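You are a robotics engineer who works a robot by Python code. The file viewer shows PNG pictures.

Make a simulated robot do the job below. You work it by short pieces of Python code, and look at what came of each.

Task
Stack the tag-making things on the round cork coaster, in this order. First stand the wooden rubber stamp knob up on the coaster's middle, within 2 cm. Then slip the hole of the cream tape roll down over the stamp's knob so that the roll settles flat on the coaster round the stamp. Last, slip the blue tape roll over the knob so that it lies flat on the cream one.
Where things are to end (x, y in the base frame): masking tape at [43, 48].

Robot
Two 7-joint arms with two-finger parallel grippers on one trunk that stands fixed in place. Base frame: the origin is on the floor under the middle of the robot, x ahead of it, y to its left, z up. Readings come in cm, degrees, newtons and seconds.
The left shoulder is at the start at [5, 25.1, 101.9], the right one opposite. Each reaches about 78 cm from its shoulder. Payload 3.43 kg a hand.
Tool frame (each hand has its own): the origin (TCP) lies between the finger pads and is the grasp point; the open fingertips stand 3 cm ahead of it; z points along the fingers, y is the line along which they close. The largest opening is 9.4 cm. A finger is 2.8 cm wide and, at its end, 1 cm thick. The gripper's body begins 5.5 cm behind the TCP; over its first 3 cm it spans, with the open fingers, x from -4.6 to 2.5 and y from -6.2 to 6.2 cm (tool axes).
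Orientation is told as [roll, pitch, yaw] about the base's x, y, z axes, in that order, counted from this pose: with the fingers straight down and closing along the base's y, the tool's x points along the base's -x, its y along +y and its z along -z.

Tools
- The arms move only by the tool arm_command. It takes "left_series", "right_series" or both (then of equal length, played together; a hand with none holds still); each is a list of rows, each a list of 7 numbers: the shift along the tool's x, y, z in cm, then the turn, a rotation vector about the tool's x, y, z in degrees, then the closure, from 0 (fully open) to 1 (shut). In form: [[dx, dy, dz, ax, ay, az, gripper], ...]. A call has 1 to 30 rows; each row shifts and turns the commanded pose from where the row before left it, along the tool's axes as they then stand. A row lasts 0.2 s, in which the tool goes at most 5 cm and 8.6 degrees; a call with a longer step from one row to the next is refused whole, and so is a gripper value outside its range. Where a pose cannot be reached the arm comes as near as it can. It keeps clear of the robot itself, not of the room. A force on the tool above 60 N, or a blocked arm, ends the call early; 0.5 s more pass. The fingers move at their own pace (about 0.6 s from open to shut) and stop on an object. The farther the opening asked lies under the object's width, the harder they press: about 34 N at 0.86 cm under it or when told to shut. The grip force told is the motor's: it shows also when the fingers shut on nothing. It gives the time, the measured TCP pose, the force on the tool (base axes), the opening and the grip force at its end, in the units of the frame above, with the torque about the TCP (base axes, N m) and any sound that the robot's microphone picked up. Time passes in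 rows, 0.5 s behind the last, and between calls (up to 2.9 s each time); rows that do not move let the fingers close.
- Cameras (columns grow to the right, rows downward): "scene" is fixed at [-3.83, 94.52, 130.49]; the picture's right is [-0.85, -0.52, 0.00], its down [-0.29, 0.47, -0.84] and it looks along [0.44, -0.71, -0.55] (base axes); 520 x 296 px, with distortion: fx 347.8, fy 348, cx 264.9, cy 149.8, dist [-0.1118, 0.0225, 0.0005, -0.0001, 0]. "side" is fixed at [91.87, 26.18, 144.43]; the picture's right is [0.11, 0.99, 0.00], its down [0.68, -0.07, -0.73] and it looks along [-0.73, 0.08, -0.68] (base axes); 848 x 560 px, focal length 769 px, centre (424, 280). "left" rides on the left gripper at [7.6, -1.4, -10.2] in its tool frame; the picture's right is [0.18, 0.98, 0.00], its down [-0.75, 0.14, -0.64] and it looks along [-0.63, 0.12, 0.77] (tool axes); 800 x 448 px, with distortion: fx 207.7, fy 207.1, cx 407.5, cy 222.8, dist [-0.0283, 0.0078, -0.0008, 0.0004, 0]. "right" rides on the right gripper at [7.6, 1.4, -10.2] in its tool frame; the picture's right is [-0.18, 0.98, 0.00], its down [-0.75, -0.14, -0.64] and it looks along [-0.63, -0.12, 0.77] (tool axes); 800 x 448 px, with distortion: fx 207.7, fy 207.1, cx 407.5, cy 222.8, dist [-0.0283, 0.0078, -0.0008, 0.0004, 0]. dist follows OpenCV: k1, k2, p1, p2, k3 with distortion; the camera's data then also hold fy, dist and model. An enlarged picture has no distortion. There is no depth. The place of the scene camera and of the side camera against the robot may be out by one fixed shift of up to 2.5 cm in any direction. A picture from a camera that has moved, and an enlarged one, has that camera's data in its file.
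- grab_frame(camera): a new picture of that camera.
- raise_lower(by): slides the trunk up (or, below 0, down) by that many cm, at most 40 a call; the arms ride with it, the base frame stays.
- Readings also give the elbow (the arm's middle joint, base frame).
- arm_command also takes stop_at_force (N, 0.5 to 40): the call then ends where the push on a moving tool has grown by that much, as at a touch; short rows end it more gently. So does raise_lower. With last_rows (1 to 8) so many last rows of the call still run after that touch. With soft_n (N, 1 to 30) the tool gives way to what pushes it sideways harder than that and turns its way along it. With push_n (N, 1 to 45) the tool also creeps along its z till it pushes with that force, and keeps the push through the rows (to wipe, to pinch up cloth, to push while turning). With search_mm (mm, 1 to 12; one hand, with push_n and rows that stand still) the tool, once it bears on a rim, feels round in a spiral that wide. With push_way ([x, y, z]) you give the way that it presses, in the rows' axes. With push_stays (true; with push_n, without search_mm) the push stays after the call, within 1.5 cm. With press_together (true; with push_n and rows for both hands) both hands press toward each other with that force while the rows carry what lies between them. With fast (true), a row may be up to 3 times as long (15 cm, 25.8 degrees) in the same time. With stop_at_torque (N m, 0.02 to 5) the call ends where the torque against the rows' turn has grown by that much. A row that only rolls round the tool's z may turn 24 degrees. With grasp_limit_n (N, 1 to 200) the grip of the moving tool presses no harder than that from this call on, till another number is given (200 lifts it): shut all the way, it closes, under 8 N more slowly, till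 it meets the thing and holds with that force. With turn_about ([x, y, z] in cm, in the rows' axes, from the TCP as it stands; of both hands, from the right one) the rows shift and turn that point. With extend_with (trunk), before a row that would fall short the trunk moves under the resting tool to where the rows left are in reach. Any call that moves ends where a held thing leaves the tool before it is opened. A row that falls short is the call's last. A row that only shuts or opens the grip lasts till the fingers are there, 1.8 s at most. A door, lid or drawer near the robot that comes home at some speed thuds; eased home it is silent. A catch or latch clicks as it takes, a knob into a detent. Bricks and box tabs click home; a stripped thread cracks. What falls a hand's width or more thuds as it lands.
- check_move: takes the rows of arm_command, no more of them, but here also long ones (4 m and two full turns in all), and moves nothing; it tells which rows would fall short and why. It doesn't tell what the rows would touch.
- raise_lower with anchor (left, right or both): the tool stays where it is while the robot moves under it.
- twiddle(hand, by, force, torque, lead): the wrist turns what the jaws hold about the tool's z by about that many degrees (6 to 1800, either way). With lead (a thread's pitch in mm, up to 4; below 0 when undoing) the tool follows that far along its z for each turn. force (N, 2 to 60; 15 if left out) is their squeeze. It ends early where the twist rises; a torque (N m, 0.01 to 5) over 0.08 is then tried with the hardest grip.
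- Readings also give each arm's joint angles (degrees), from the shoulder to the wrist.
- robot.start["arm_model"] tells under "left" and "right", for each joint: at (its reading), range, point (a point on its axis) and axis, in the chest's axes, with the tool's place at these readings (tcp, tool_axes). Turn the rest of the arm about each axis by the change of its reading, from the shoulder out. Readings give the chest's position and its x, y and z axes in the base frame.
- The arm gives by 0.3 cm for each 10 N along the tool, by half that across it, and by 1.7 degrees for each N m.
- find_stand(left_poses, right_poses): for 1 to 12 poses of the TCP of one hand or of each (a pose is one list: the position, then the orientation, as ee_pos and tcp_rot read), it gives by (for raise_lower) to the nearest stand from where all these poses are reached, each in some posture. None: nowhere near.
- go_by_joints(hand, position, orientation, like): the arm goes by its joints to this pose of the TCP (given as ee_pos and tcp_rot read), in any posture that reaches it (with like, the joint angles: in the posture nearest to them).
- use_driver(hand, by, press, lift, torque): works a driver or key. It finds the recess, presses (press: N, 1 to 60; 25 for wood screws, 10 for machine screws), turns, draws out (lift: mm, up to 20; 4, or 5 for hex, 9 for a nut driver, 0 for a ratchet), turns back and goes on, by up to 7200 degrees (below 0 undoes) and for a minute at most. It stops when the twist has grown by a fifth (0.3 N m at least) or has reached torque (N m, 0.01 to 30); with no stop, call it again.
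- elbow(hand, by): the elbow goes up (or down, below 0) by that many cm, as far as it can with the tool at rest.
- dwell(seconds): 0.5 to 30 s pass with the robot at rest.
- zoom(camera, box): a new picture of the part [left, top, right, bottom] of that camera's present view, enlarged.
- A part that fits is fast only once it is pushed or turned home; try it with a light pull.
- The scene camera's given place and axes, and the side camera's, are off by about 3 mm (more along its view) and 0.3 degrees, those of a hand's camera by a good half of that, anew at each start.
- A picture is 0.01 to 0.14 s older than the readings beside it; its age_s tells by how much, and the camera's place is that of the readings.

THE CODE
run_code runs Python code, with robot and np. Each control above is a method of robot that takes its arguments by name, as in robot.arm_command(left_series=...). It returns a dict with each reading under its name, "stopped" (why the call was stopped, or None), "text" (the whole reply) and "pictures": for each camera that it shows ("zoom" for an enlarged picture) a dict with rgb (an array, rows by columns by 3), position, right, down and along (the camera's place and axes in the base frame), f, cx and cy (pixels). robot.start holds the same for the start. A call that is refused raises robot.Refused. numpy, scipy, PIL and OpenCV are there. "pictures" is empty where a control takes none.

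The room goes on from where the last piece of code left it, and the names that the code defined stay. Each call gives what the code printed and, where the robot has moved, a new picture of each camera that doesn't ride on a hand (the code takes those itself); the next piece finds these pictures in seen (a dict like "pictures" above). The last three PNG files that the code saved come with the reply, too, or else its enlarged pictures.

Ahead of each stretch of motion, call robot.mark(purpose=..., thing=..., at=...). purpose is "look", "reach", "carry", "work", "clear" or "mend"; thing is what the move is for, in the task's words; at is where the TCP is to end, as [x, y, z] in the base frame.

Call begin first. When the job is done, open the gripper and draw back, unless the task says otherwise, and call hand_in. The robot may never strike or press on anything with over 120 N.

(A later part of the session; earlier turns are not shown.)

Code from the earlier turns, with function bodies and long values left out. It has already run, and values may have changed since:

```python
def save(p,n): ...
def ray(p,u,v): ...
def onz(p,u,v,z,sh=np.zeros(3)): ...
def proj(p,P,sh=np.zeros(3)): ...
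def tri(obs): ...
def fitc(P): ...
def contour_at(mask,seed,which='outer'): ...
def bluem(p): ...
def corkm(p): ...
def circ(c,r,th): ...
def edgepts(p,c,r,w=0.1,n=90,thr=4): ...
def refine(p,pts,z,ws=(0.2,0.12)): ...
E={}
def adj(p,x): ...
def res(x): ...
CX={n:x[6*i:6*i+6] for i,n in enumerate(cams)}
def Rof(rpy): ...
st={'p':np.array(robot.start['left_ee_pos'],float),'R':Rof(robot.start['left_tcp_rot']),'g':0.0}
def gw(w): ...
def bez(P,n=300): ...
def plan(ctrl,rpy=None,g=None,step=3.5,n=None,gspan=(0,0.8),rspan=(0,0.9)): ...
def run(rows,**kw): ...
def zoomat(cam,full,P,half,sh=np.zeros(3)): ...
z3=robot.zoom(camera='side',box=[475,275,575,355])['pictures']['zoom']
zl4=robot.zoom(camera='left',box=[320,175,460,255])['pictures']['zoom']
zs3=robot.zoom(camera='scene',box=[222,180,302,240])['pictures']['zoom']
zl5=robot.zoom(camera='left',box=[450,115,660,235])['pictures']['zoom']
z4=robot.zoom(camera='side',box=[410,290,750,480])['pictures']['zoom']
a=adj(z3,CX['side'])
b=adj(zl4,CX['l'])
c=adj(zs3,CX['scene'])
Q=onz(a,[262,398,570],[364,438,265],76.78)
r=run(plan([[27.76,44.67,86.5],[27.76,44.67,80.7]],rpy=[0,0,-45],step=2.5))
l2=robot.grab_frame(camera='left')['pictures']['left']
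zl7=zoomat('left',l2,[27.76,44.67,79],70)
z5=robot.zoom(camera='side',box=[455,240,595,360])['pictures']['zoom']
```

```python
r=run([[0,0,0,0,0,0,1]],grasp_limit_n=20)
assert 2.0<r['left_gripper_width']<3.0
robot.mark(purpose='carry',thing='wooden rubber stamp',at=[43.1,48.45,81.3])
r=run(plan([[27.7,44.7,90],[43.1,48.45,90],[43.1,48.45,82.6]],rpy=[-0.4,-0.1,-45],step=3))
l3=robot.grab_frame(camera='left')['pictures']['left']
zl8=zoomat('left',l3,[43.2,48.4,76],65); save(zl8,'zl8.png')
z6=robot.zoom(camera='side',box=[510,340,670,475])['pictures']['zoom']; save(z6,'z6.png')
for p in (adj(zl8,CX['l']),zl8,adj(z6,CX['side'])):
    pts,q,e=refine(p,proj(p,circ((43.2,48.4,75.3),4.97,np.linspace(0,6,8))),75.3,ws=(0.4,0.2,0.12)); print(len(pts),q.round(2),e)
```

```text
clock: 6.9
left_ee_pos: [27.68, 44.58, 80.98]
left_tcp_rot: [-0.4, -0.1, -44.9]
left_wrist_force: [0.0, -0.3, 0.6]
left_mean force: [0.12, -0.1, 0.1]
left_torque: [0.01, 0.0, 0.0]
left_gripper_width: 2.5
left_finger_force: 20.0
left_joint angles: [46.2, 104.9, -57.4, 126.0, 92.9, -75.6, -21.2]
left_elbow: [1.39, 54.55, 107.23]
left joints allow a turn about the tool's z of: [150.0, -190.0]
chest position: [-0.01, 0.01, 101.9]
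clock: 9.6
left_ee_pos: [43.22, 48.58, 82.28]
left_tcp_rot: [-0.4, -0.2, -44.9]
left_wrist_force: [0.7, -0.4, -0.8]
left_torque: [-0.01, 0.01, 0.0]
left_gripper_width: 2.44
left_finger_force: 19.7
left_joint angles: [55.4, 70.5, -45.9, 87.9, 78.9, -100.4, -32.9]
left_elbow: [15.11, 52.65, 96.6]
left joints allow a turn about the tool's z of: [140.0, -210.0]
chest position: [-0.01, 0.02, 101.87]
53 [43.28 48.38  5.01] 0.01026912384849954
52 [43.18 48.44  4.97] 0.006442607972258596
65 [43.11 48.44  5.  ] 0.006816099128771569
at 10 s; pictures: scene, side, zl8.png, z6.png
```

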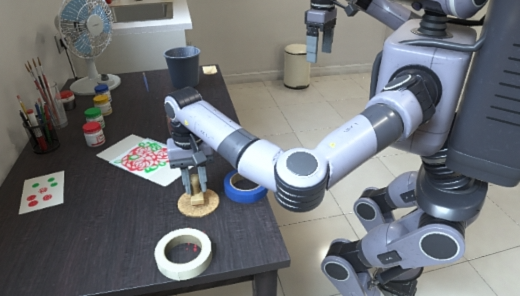

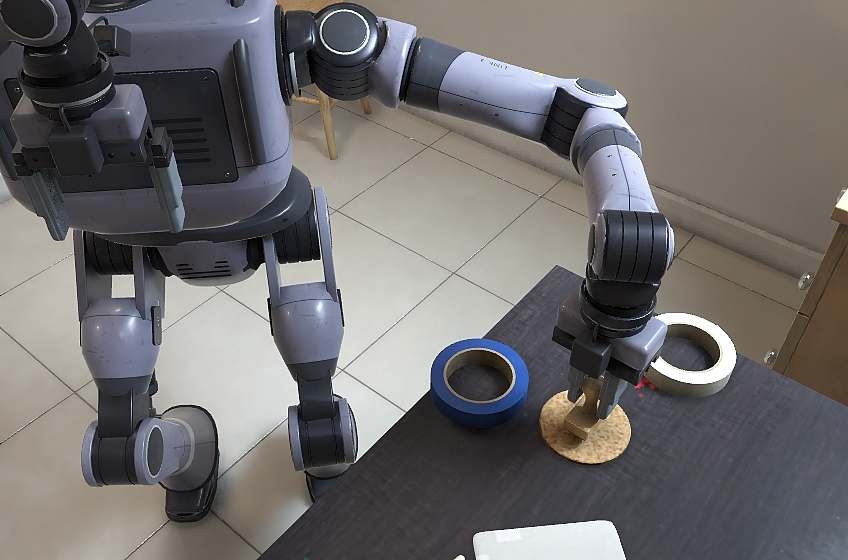

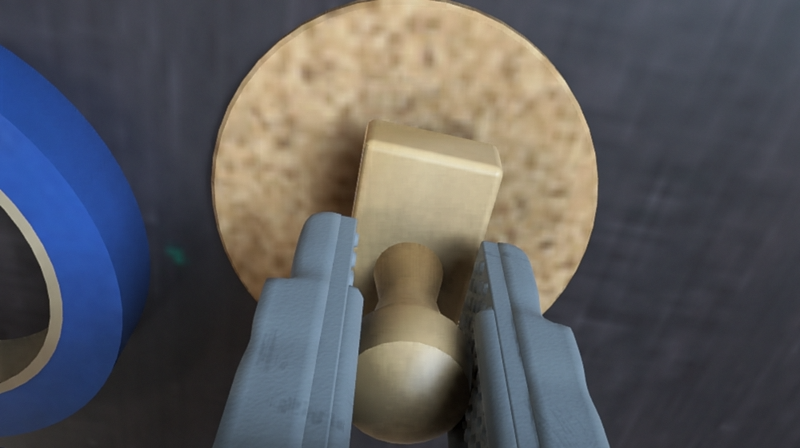

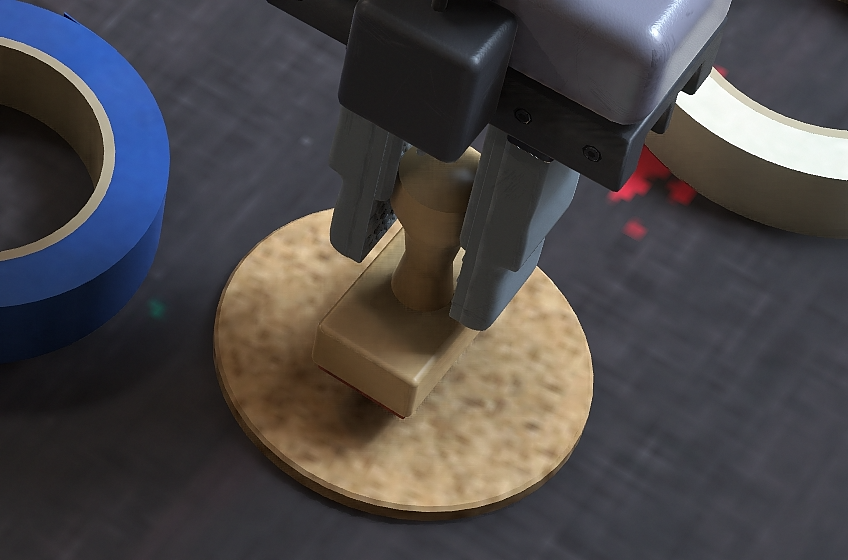

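```python
def line(to,n,g=None):
    d=st['R'].T@(np.array(to,float)-st['p'])/n
    return [[float(d[0]),float(d[1]),float(d[2]),0,0,0,st['g'] if g is None else g]]*n
r=run(line([43.12,48.45,81.1],6),stop_at_force=3)
z7=robot.zoom(camera='side',box=[510,340,670,475])['pictures']['zoom']; save(z7,'z7.png')
```

```text
clock: 11.6
left_ee_pos: [43.09, 48.58, 81.46]
left_tcp_rot: [-0.5, -0.4, -44.9]
left_wrist_force: [0.5, -0.5, 0.5]
left_torque: [-0.02, 0.0, -0.05]
left_gripper_width: 2.44
left_finger_force: 20.7
left_joint angles: [54.0, 70.7, -46.1, 88.2, 78.9, -98.8, -32.8]
left_elbow: [15.04, 52.77, 96.48]
left joints allow a turn about the tool's z of: [140.0, -200.0]
chest position: [-0.01, 0.01, 101.87]
stopped in row 6 (left hand): the force on the tool changed by as much as was asked; the commanded pose now lies on the row's line, as far along as the tool got
at 12 s; pictures: scene, side, z7.png
```

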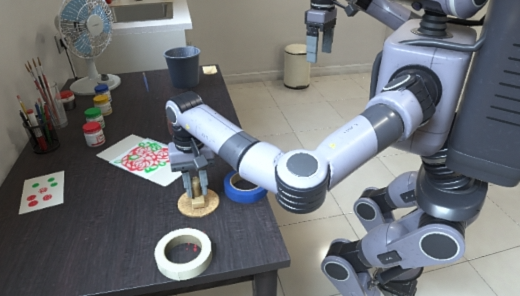

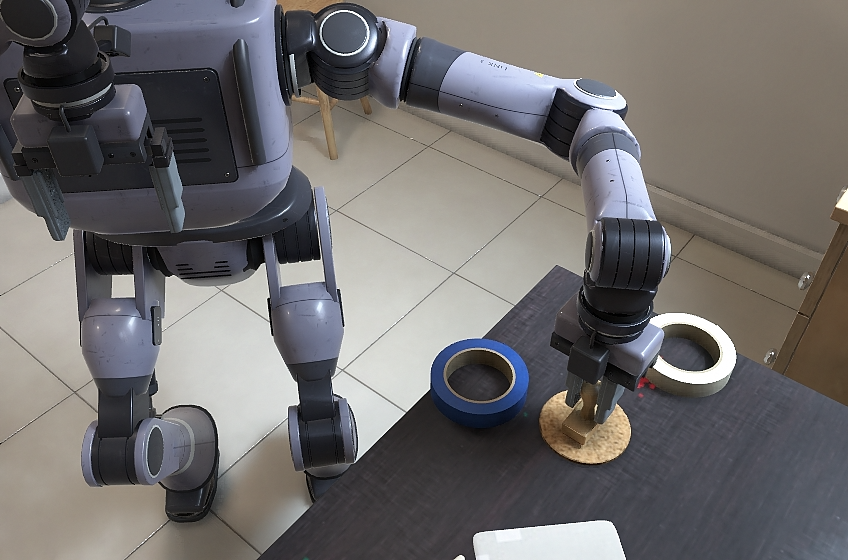

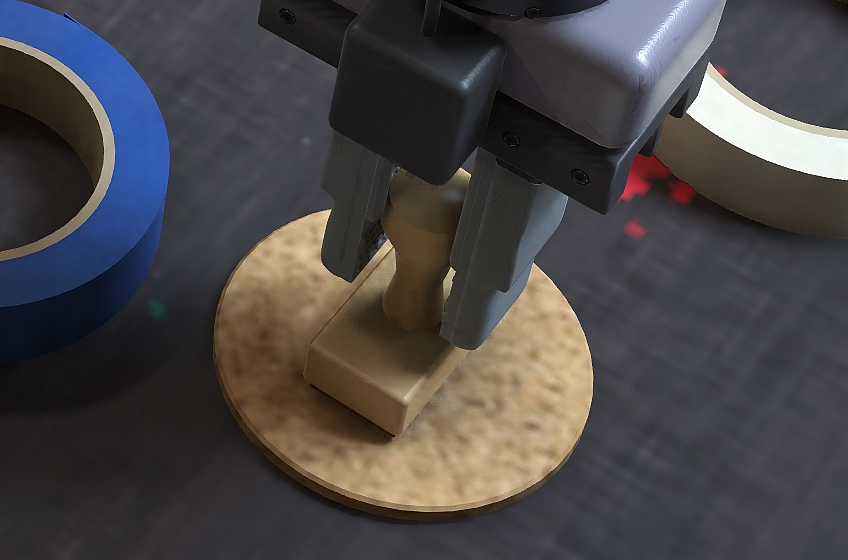

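```python
robot.mark(purpose='clear',thing='wooden rubber stamp',at=[43.1,48.55,81.5])
r=run([[0,0,0,0,0,0,gw(4.8)]])
robot.mark(purpose='reach',thing='cream tape roll',at=[38.2,65.8,78.3])
p0=st['p'].copy()
ctrl=[p0+[0,0,7],p0+[0,0,11],[38.18,65.83,91],[38.18,65.83,83]]
B=bez([p0]+ctrl); print(B[::20].round(1))
rows=plan(ctrl,rpy=[0,0,-45],step=3.2)
print(robot.check_move(left_series=rows)['text'])
```

```text
clock: 12.3
left_ee_pos: [43.09, 48.58, 81.45]
left_tcp_rot: [-0.5, -0.3, -44.9]
left_wrist_force: [0.3, 0.3, 0.1]
left_mean force: [0.02, -0.09, 0.02]
left_torque: [-0.01, -0.03, 0.01]
left_gripper_width: 4.73
left_finger_force: 0.1
left_joint angles: [53.9, 70.8, -46.1, 88.2, 78.9, -98.8, -32.8]
left_elbow: [14.59, 52.78, 96.43]
left joints allow a turn about the tool's z of: [140.0, -200.0]
chest position: [-0.01, 0.01, 101.87]
[[43.1 48.6 81.4]
 [43.1 48.6 83.2]
 [43.  48.7 84.9]
 [43.  49.1 86.3]
 [42.8 49.6 87.5]
 [42.5 50.5 88.5]
 [42.2 51.7 89.2]
 [41.8 53.2 89.7]
 [41.3 54.9 89.9]
 [40.7 56.8 89.8]
 [40.2 58.9 89.5]
 [39.6 60.9 88.8]
 [39.  62.8 87.8]
 [38.6 64.4 86.5]
 [38.3 65.4 84.9]]
every row is in reach
at 12 s; pictures: scene, side
```

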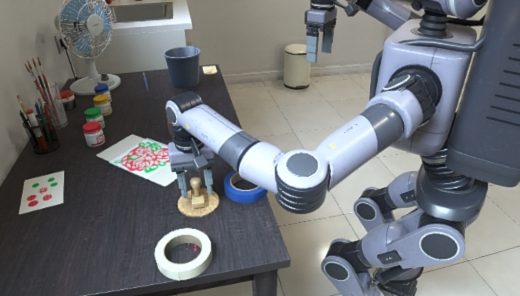

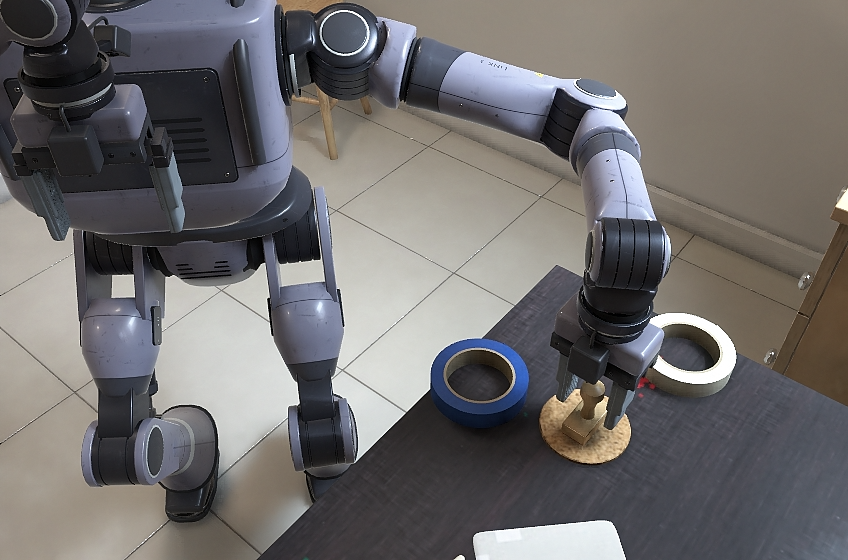

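```python
r=run(rows)
l4=robot.grab_frame(camera='left')['pictures']['left']; save(l4,'l4.png')
zl9=zoomat('left',l4,[34.95,62.6,77.35],85); save(zl9,'zl9.png')
z8=robot.zoom(camera='side',box=[510,340,670,475])['pictures']['zoom']; save(z8,'z8.png')
def meas(p,c,rr,ws=(0.4,0.2,0.12)):
    pts,q,e=refine(p,proj(p,circ(c,rr,np.linspace(0,6,8))),c[2],ws=ws); return len(pts),q.round(2),round(float(e),3)
for p in (adj(zl9,CX['l']),zl9):
    print(meas(p,(34.95,62.6,77.35),5.6),meas(p,(34.95,62.6,77.35),3.8))
```

```text
clock: 15.2
left_ee_pos: [38.23, 65.84, 83.02]
left_tcp_rot: [0.2, 0.3, -45.3]
left_wrist_force: [0.5, 0.1, 0.6]
left_torque: [0.0, -0.02, 0.02]
left_gripper_width: 4.73
left_finger_force: 0.0
left_joint angles: [55.2, 77.8, -43.2, 61.0, 77.5, -97.4, -65.8]
left_elbow: [12.23, 53.85, 98.82]
left joints allow a turn about the tool's z of: [100.0, -240.0]
chest position: [-0.01, 0.01, 101.87]
(76, array([34.88, 62.57,  5.63]), 0.004) (78, array([34.88, 62.56,  3.81]), 0.005)
(77, array([34.81, 62.67,  5.57]), 0.004) (79, array([34.81, 62.66,  3.77]), 0.005)
at 15 s; pictures: scene, side, l4.png, zl9.png, z8.png
```

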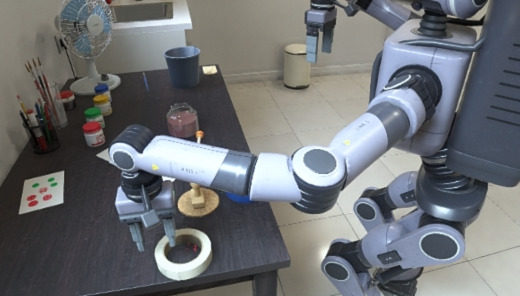

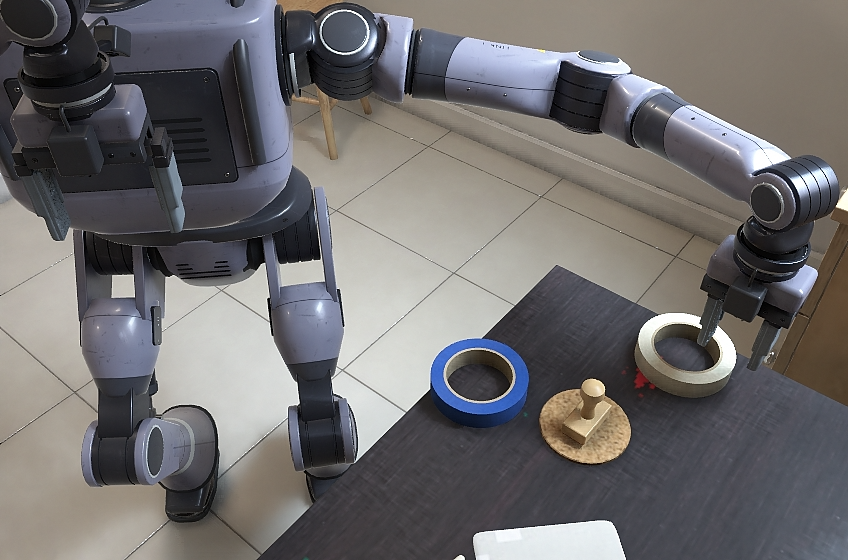

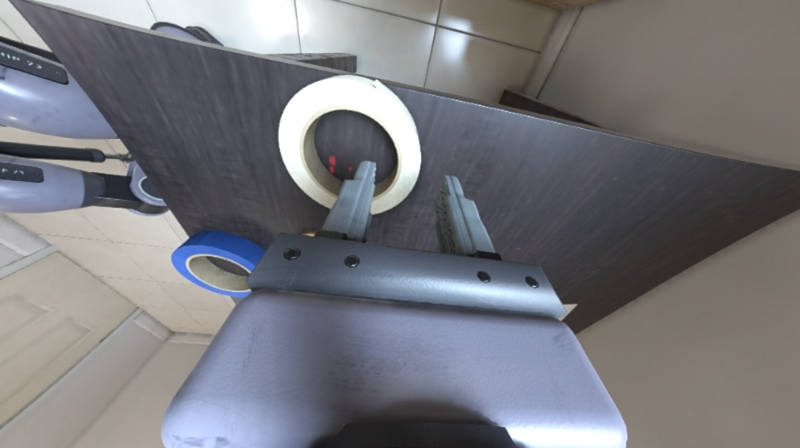

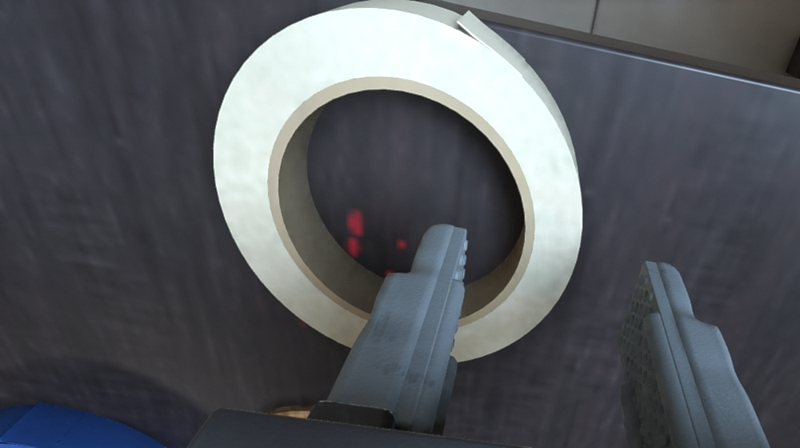

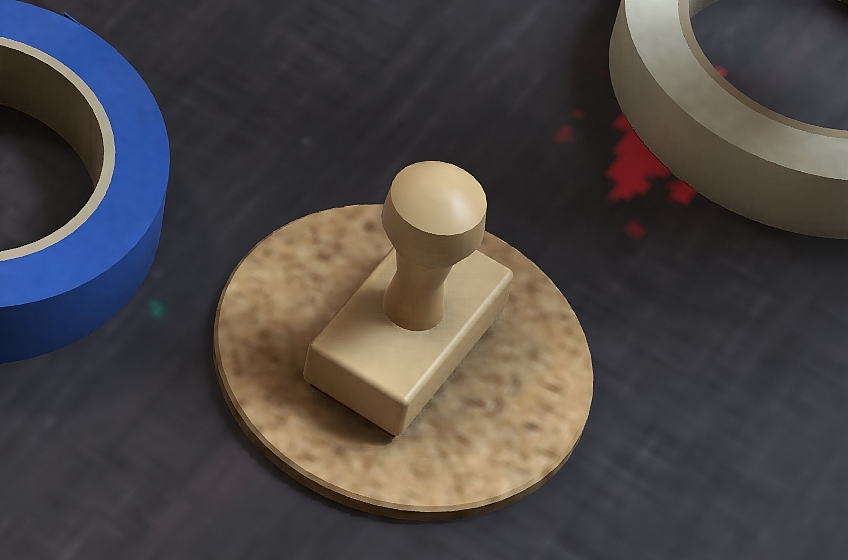

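```python
print('stamp',meas(adj(z8,CX['side']),(43.15,48.6,81.66),1.2,ws=(0.25,0.1,0.06)))
robot.mark(purpose='reach',thing='cream tape roll',at=[38.08,65.85,78.35])
rows=plan([[38.08,65.85,78.35]],rpy=[0,0,-45],g=gw(3.6),step=1.8)
r=run(rows)
assert r['stopped'] is None and np.linalg.norm(r['left_wrist_force'])<3
r=run([[0,0,0,0,0,0,1]],grasp_limit_n=30)
l5=robot.grab_frame(camera='left')['pictures']['left']
zl10=zoomat('left',l5,[34.85,62.6,77.35],115); save(zl10,'zl10.png')
print(meas(zl10,(34.85,62.6,77.3),5.6),meas(zl10,(34.85,62.6,77.3),3.8))
z9=robot.zoom(camera='side',box=[620,285,780,410])['pictures']['zoom']; save(z9,'z9.png')
gp,gR=st['p'].copy(),st['R'].copy()
```

```text
stamp (89, array([43.02, 48.48,  1.2 ]), 0.003)
clock: 16.4
left_ee_pos: [38.16, 65.74, 78.39]
left_tcp_rot: [-0.1, -0.2, -45.0]
left_wrist_force: [0.0, -0.2, 0.8]
left_torque: [-0.04, 0.0, -0.01]
left_gripper_width: 3.55
left_finger_force: 0.1
left_joint angles: [48.5, 77.3, -44.3, 60.2, 80.5, -90.0, -65.6]
left_elbow: [11.96, 53.78, 97.76]
left joints allow a turn about the tool's z of: [100.0, -230.0]
chest position: [-0.01, 0.01, 101.87]
clock: 17.6
left_ee_pos: [38.15, 65.74, 78.44]
left_tcp_rot: [0.0, 0.0, -44.9]
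left_wrist_force: [1.2, -0.1, 0.5]
left_mean force: [0.18, 0.03, -0.1]
left_torque: [0.02, -0.05, 0.0]
left_gripper_width: 1.78
left_finger_force: 26.4
left_joint angles: [48.5, 77.3, -44.3, 60.2, 80.4, -90.1, -65.5]
left_elbow: [11.96, 53.78, 97.76]
left joints allow a turn about the tool's z of: [100.0, -230.0]
chest position: [-0.01, 0.01, 101.87]
(64, array([34.86, 62.7 ,  5.56]), 0.008) (74, array([34.85, 62.69,  3.75]), 0.005)
at 18 s; pictures: scene, side, zl10.png, z9.png
```

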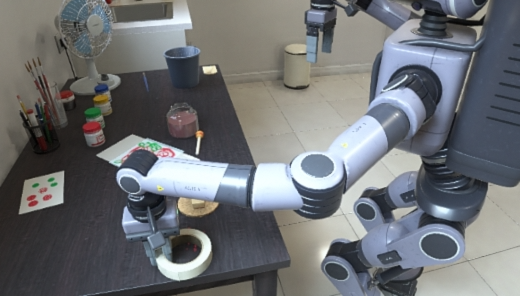

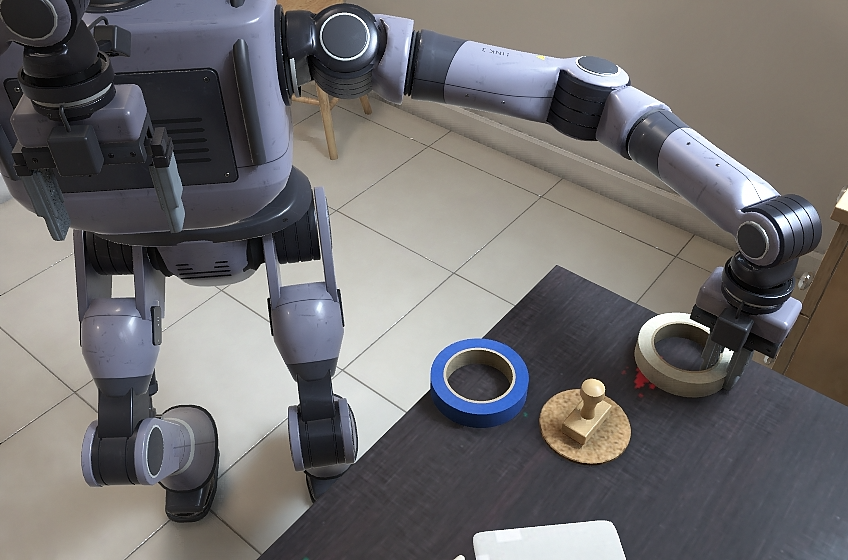

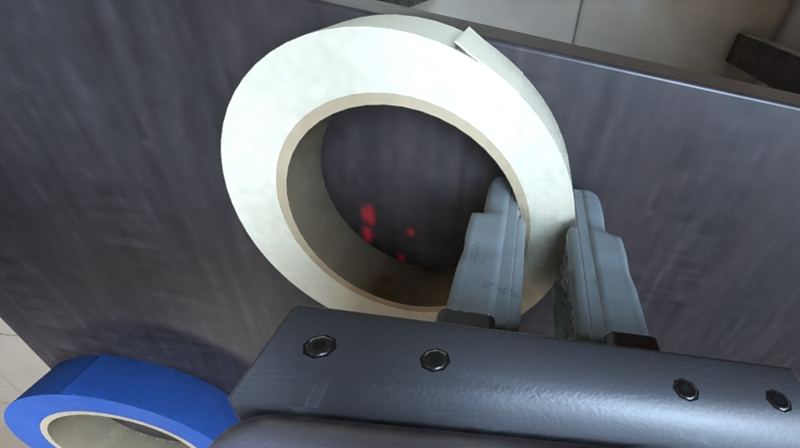

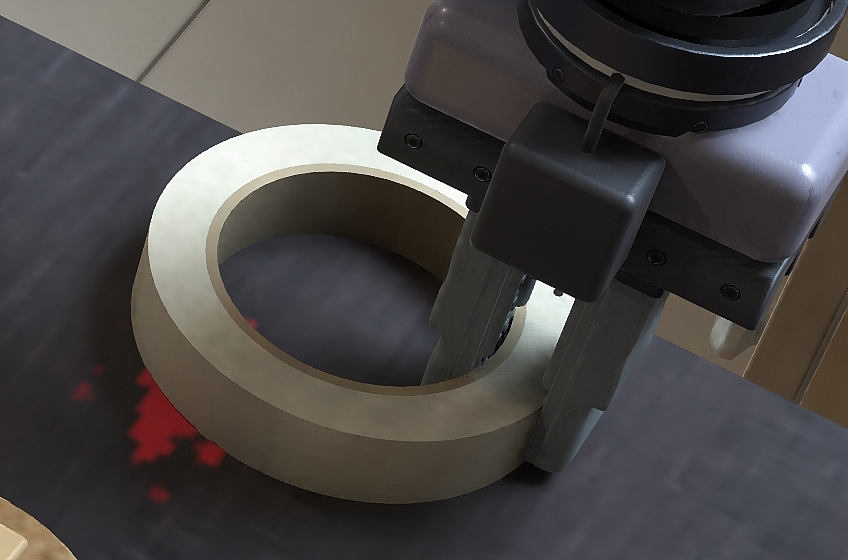

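```python
robot.mark(purpose='carry',thing='cream tape roll',at=[46.45,51.68,78.95])
rows=plan([st['p']+[0,0,12],[46.45,51.68,92],[46.45,51.68,87.3]],rpy=[0,0,-45],step=3)
c=robot.check_move(left_series=rows+[[0,0,4.2,0,0,0,1]]*2)['text']; print(c)
assert 'every row' in c
r=run(rows)
l6=robot.grab_frame(camera='left')['pictures']['left']
cc=st['p']+[-3.3,-3.05,-1.14]
zl11=zoomat('left',l6,cc,115); save(zl11,'zl11.png')
print(cc,meas(zl11,cc,5.6),meas(zl11,cc,3.8))
z10=robot.zoom(camera='side',box=[510,290,700,475])['pictures']['zoom']; save(z10,'z10.png')
print(meas(adj(z10,CX['side']),cc,5.6),meas(adj(z10,CX['side']),cc,3.8))
zs4=robot.zoom(camera='scene',box=[140,145,260,225])['pictures']['zoom']; save(zs4,'zs4.png')
```

```text
every row is in reach
clock: 20.3
left_ee_pos: [46.49, 51.7, 87.39]
left_tcp_rot: [0.1, -0.1, -45.0]
left_wrist_force: [1.2, -0.1, -1.3]
left_torque: [0.01, -0.05, 0.0]
left_gripper_width: 1.78
left_finger_force: 26.5
left_joint angles: [66.4, 63.4, -44.6, 73.3, 72.3, -109.3, -42.3]
left_elbow: [18.83, 50.9, 97.06]
left joints allow a turn about the tool's z of: [130.0, -210.0]
chest position: [-0.0, 0.02, 101.84]
[43.19 48.65 86.25] (60, array([43.17, 48.65,  5.58]), 0.008) (77, array([43.31, 48.54,  3.92]), 0.034)
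(48, array([43.07, 48.58,  5.6 ]), 0.01) (66, array([43.08, 48.55,  3.79]), 0.007)
at 20 s; pictures: scene, side, zl11.png, z10.png, zs4.png
```

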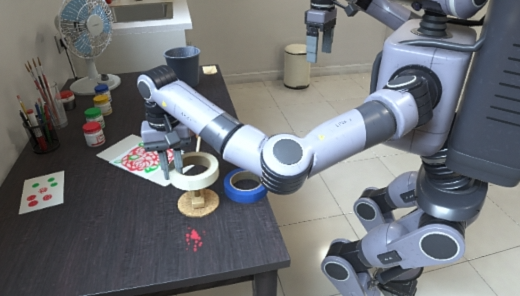

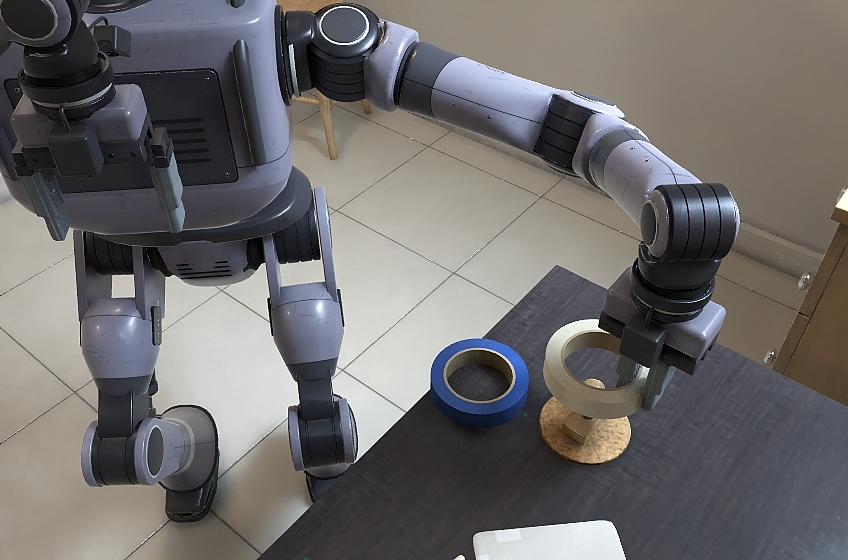

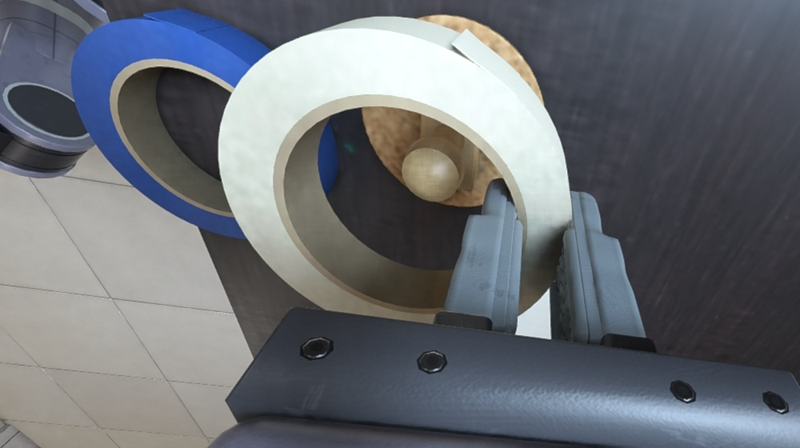

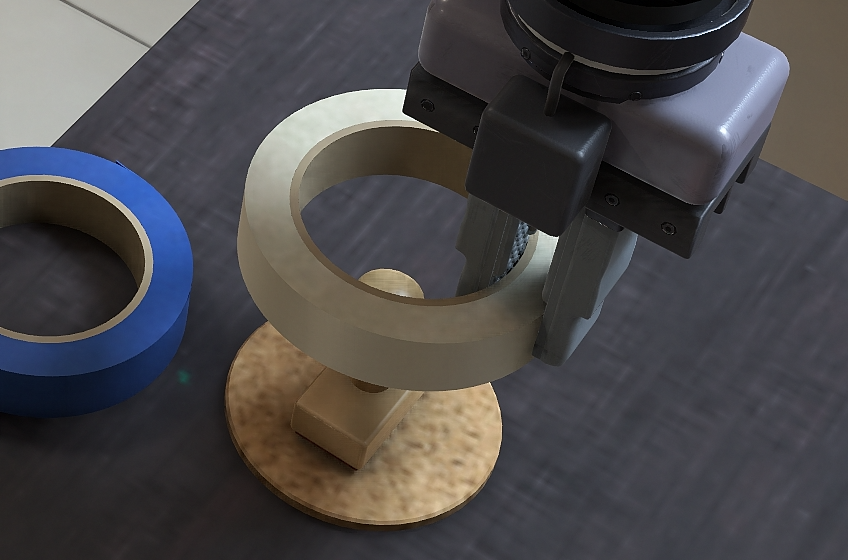

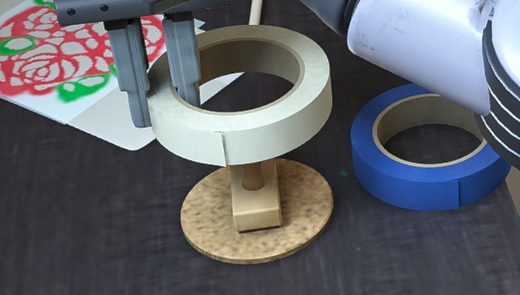

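```python
d=st['R'].T@np.array([0,0,-1.])
rows=[[float(a) for a in d*s]+[0,0,0,1] for s in [0.5]*15+[0.35,0.25,0.2,0.2,0.2,0.15]]
r=run(rows,stop_at_force=3)
l7=robot.grab_frame(camera='left')['pictures']['left']
cc=st['p']+[-3.3,-3.05,-1.14]
zl12=zoomat('left',l7,cc,115); save(zl12,'zl12.png')
z11=robot.zoom(camera='side',box=[510,340,670,475])['pictures']['zoom']; save(z11,'z11.png')
print(meas(adj(z11,CX['side']),cc,5.6),meas(adj(z11,CX['side']),cc,3.8))
zs5=robot.zoom(camera='scene',box=[140,150,260,225])['pictures']['zoom']; save(zs5,'zs5.png')
```

```text
clock: 24.8
left_ee_pos: [46.41, 51.7, 79.04]
left_tcp_rot: [0.0, -0.1, -45.0]
left_wrist_force: [1.3, -0.7, -0.1]
left_torque: [0.02, 0.0, -0.01]
left_gripper_width: 1.78
left_finger_force: 26.2
left_joint angles: [55.2, 63.8, -45.3, 73.6, 72.4, -97.6, -42.2]
left_elbow: [17.58, 51.18, 94.93]
left joints allow a turn about the tool's z of: [130.0, -220.0]
chest position: [-0.01, 0.01, 101.83]
stopped in row 20 (left hand): the force on the tool changed by as much as was asked; the commanded pose now lies on the row's line, as far along as the tool got
(59, array([42.96, 48.54,  5.6 ]), 0.005) (57, array([42.96, 48.55,  3.8 ]), 0.004)
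at 25 s; pictures: scene, side, zl12.png, z11.png, zs5.png
```

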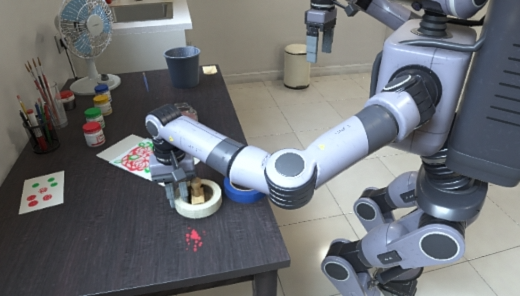

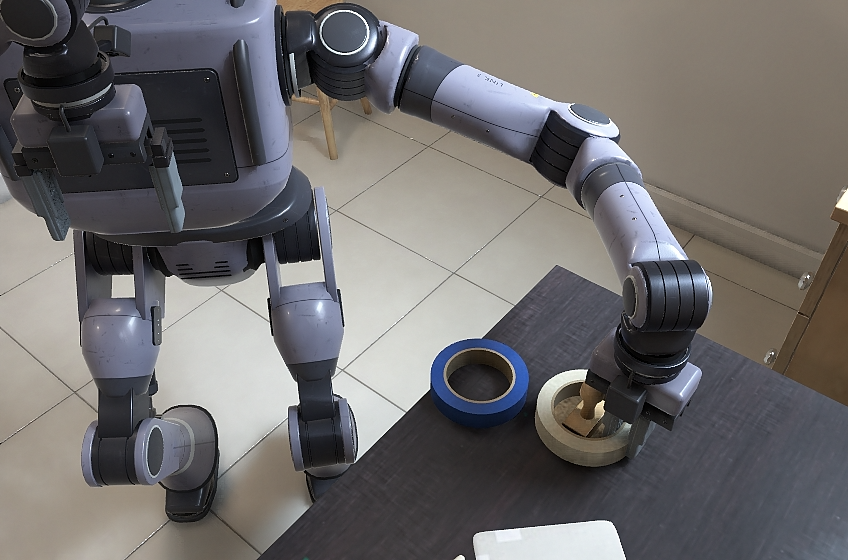

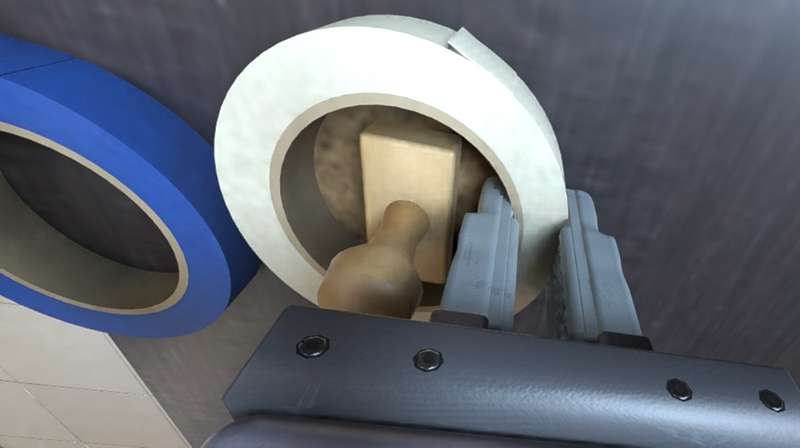

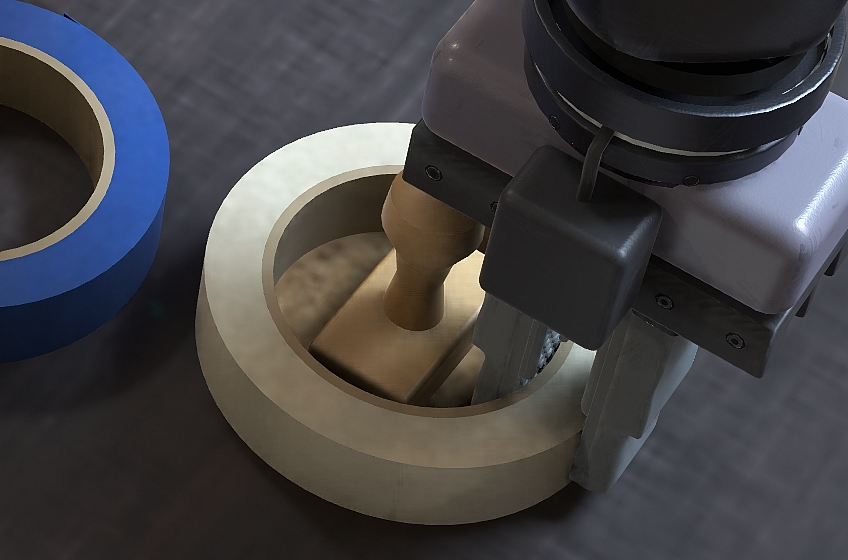

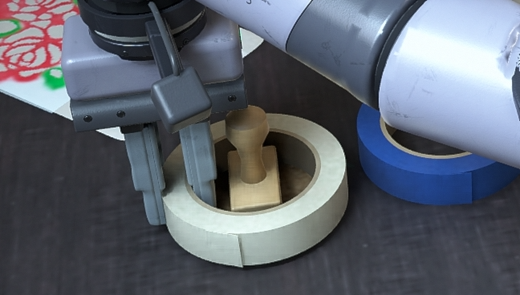

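```python
def planB(B,**kw):
    global bez
    old=bez; bez=lambda P,n=300:B
    try: return plan([],**kw)
    finally: bez=old
robot.mark(purpose='clear',thing='cream tape roll',at=[46.4,51.7,79.0])
r=run([[0,0,0,0,0,0,gw(2.7)]])
assert 2.4<r['left_gripper_width']<3.0
robot.mark(purpose='reach',thing='blue tape roll',at=[33.2,34.4,78.4])
p0=st['p'].copy(); p1=p0+[0,0,6.5]
B=np.vstack([np.linspace(p0,p1,50)[:-1],bez([p1,p1+[0,0,6.5],[33.2,34.4,91],[33.2,34.4,83]])])
rows=planB(B,rpy=[0,0,-45],g=gw(3.8),gspan=(0.4,0.8),step=3.0)
c=robot.check_move(left_series=rows)['text']; print(len(rows),c)
assert 'every row' in c
r=run(rows)
l8=robot.grab_frame(camera='left')['pictures']['left']
zl13=zoomat('left',l8,[36.4,37.6,77.3],95); save(zl13,'zl13.png')
for p in (adj(zl13,CX['l']),zl13):
    print(meas(p,(36.4,37.6,77.28),5.6),meas(p,(36.4,37.6,77.28),3.8,ws=(0.2,0.12)))
z12=robot.zoom(camera='side',box=[420,325,650,480])['pictures']['zoom']; save(z12,'z12.png')
a=adj(z12,CX['side'])
print('stamp',meas(a,(43.02,48.48,81.66),1.2,ws=(0.2,0.1,0.06)),'cream',meas(a,(43,48.5,77.85),5.6),'blue',meas(a,(36.4,37.6,77.28),5.6))
```

```text
clock: 25.5
left_ee_pos: [46.4, 51.7, 79.04]
left_tcp_rot: [-0.1, -0.1, -45.0]
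left_wrist_force: [-0.5, 0.3, -0.3]
left_mean force: [0.06, 0.13, 0.13]
left_torque: [-0.01, 0.0, 0.01]
left_gripper_width: 2.69
left_finger_force: 0.1
left_joint angles: [55.2, 63.8, -45.3, 73.6, 72.4, -97.6, -42.2]
left_elbow: [17.58, 51.18, 94.93]
left joints allow a turn about the tool's z of: [130.0, -220.0]
chest position: [-0.01, 0.01, 101.84]
17 every row is in reach
clock: 29.2
left_ee_pos: [33.32, 34.44, 82.94]
left_tcp_rot: [0.0, 0.1, -45.0]
left_wrist_force: [0.2, 0.2, 0.4]
left_torque: [0.01, 0.0, -0.02]
left_gripper_width: 3.75
left_finger_force: 0.0
left_joint angles: [52.5, 77.1, -49.0, 127.0, 86.3, -98.3, 1.8]
left_elbow: [12.23, 53.67, 97.98]
left joints allow a turn about the tool's z of: [170.0, -170.0]
chest position: [-0.01, 0.01, 101.91]
(77, array([36.7 , 37.61,  5.68]), 0.007) (56, array([36.35, 37.61,  3.85]), 0.042)
(77, array([36.54, 37.65,  5.61]), 0.007) (74, array([36.54, 37.65,  3.8 ]), 0.005)
stamp (87, array([43.02, 48.47,  1.2 ]), 0.005) cream (87, array([42.92, 48.57,  5.61]), 0.004) blue (80, array([36.37, 37.61,  5.61]), 0.008)
at 29 s; pictures: scene, side, zl13.png, z12.png
```

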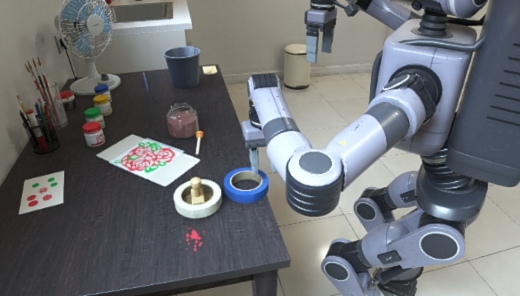

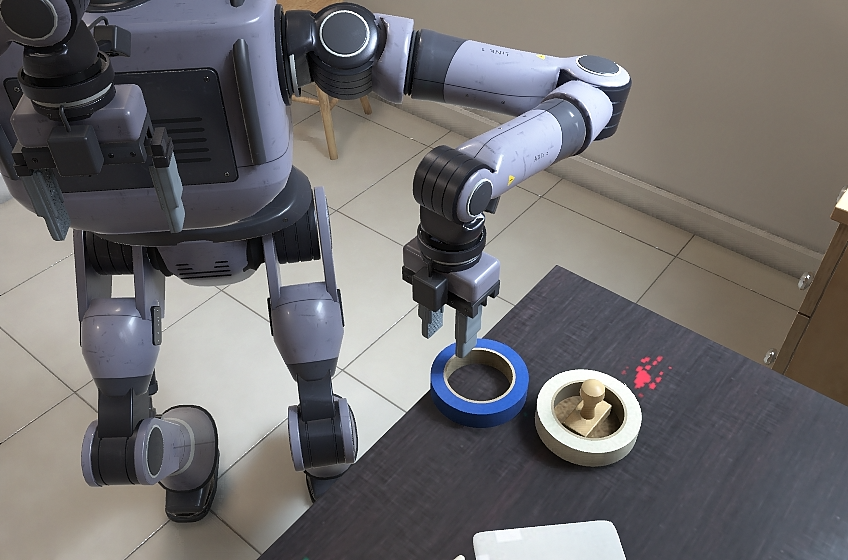

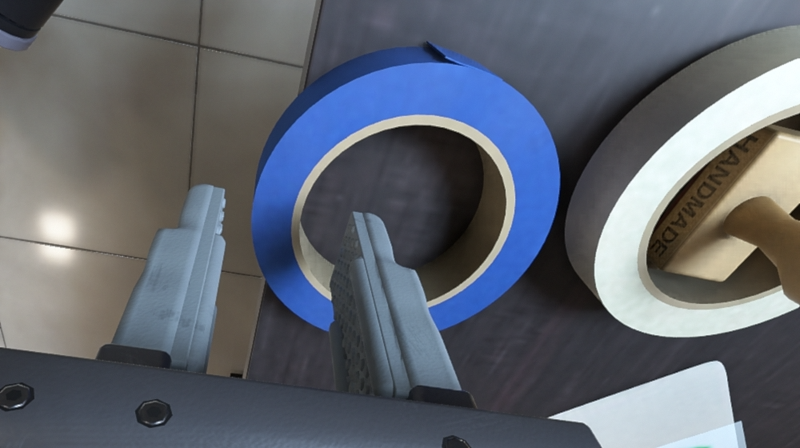

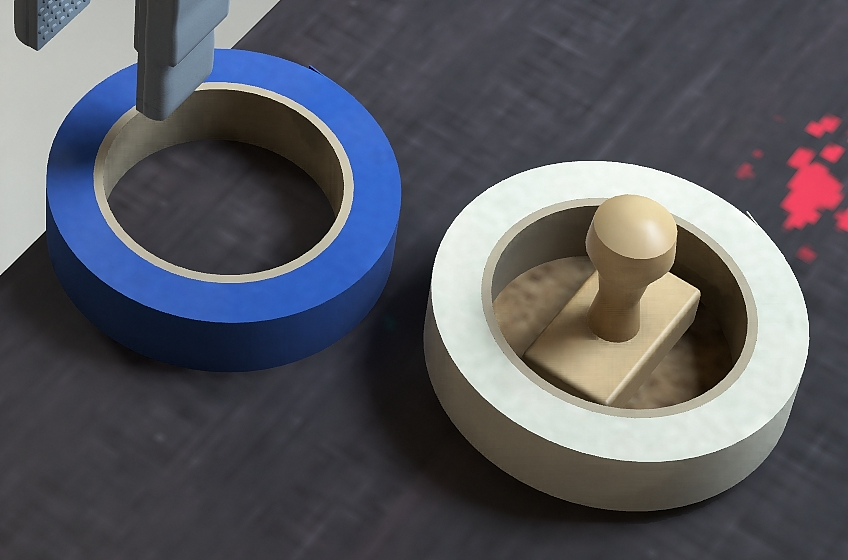

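```python
robot.mark(purpose='reach',thing='blue tape roll',at=[33.3,34.42,78.4])
r=run(plan([[33.3,34.42,78.4]],rpy=[0,0,-45],step=1.8))
assert r['stopped'] is None and np.linalg.norm(r['left_wrist_force'])<3
r=run([[0,0,0,0,0,0,1]],grasp_limit_n=30)
l9=robot.grab_frame(camera='left')['pictures']['left']
zl14=zoomat('left',l9,[36.5,37.6,77.3],125); save(zl14,'zl14.png')
m=meas(zl14,(36.5,37.6,77.26),5.6); print(m,meas(zl14,(36.5,37.6,77.26),3.8,ws=(0.2,0.12)))
off=np.r_[m[1][:2],77.26]-st['p']; print(off)
z13=robot.zoom(camera='side',box=[400,300,650,480])['pictures']['zoom']; save(z13,'z13.png')
print(meas(adj(z13,CX['side']),(36.4,37.6,77.28),5.6))
```

```text
clock: 30.5
left_ee_pos: [33.28, 34.49, 78.52]
left_tcp_rot: [0.1, -0.1, -44.9]
left_wrist_force: [0.6, -0.5, -0.4]
left_torque: [0.02, 0.0, 0.03]
left_gripper_width: 3.75
left_finger_force: 0.0
left_joint angles: [46.7, 77.2, -52.4, 126.3, 79.9, -91.1, 1.0]
left_elbow: [11.81, 54.0, 97.53]
left joints allow a turn about the tool's z of: [170.0, -170.0]
chest position: [-0.0, 0.01, 101.91]
clock: 31.6
left_ee_pos: [33.23, 34.44, 78.53]
left_tcp_rot: [0.1, -0.1, -44.9]
left_wrist_force: [-0.6, 1.3, -0.2]
left_mean force: [-0.26, 0.12, 0.25]
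left_torque: [-0.05, 0.02, 0.01]
left_gripper_width: 1.93
left_finger_force: 28.2
left_joint angles: [46.7, 77.2, -52.4, 126.4, 80.0, -91.1, 1.0]
left_elbow: [11.81, 54.0, 97.53]
left joints allow a turn about the tool's z of: [170.0, -170.0]
chest position: [-0.01, 0.01, 101.91]
(63, array([36.32, 37.67,  5.6 ]), 0.013) (69, array([36.32, 37.68,  3.77]), 0.008)
[ 3.09  3.23 -1.27]
(73, array([36.36, 37.61,  5.61]), 0.007)
at 32 s; pictures: scene, side, zl14.png, z13.png
```

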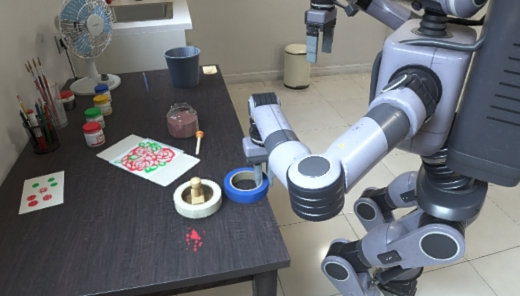

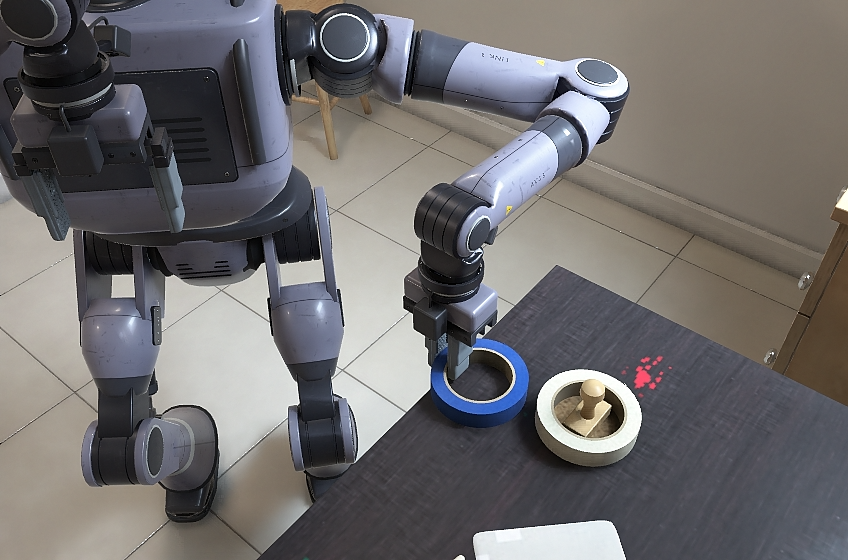

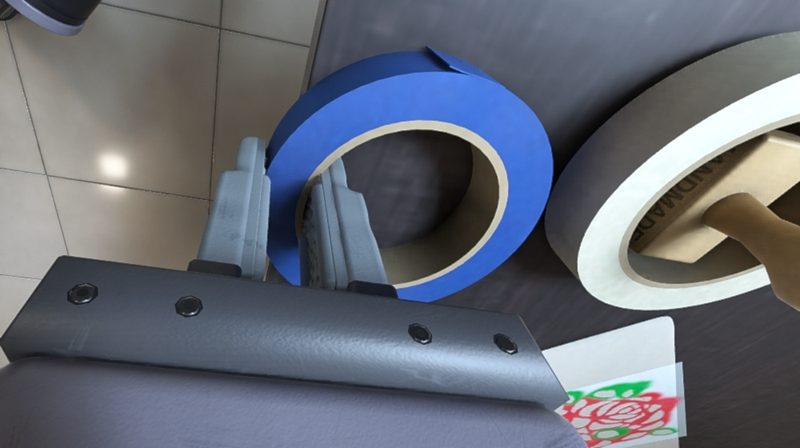

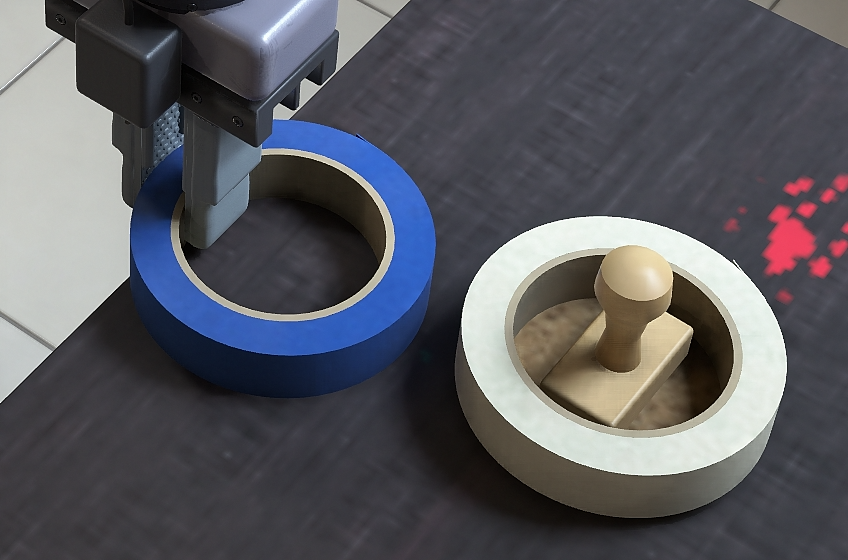

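```python
robot.mark(purpose='carry',thing='blue tape roll',at=[39.8,45.38,81.5])
p0=st['p'].copy(); p1=p0+[0,0,4.5]
B=np.vstack([np.linspace(p0,p1,50)[:-1],bez([p1,p1+[0,0,7.5],[39.8,45.38,91.5],[39.8,45.38,87.3]])])
rows=planB(B,rpy=[0.1,-0.1,-44.9],step=3.0)
c=robot.check_move(left_series=rows+[[0,0,3,0,0,0,1]]*2)['text']; print(len(rows),c)
assert 'every row' in c
r=run(rows)
cc=st['p']+off
l10=robot.grab_frame(camera='left')['pictures']['left']
zl15=zoomat('left',l10,cc,125); save(zl15,'zl15.png')
z14=robot.zoom(camera='side',box=[490,285,690,475])['pictures']['zoom']; save(z14,'z14.png')
a=adj(z14,CX['side'])
print(cc,'hand',meas(zl15,cc,5.6),'side blue',meas(a,cc,5.6),meas(a,cc,4.1,ws=(0.2,0.1)),'cream',meas(a,(42.92,48.57,77.85),5.6,ws=(0.2,0.1)))
```

```text
12 every row is in reach
clock: 34.4
left_ee_pos: [39.86, 45.35, 87.32]
left_tcp_rot: [0.0, -0.1, -45.1]
left_wrist_force: [0.0, 0.3, -1.3]
left_torque: [-0.07, 0.01, 0.02]
left_gripper_width: 1.92
left_finger_force: 28.2
left_joint angles: [61.4, 76.2, -48.0, 100.5, 85.9, -104.8, -23.7]
left_elbow: [13.31, 53.85, 98.75]
left joints allow a turn about the tool's z of: [140.0, -190.0]
chest position: [-0.01, 0.02, 101.81]
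[42.95 48.58 86.05] hand (60, array([43.11, 48.62,  5.63]), 0.009) side blue (71, array([43.09, 48.54,  5.61]), 0.008) (80, array([43.09, 48.54,  4.11]), 0.005) cream (73, array([42.91, 48.57,  5.61]), 0.005)
at 34 s; pictures: scene, side, zl15.png, z14.png
```

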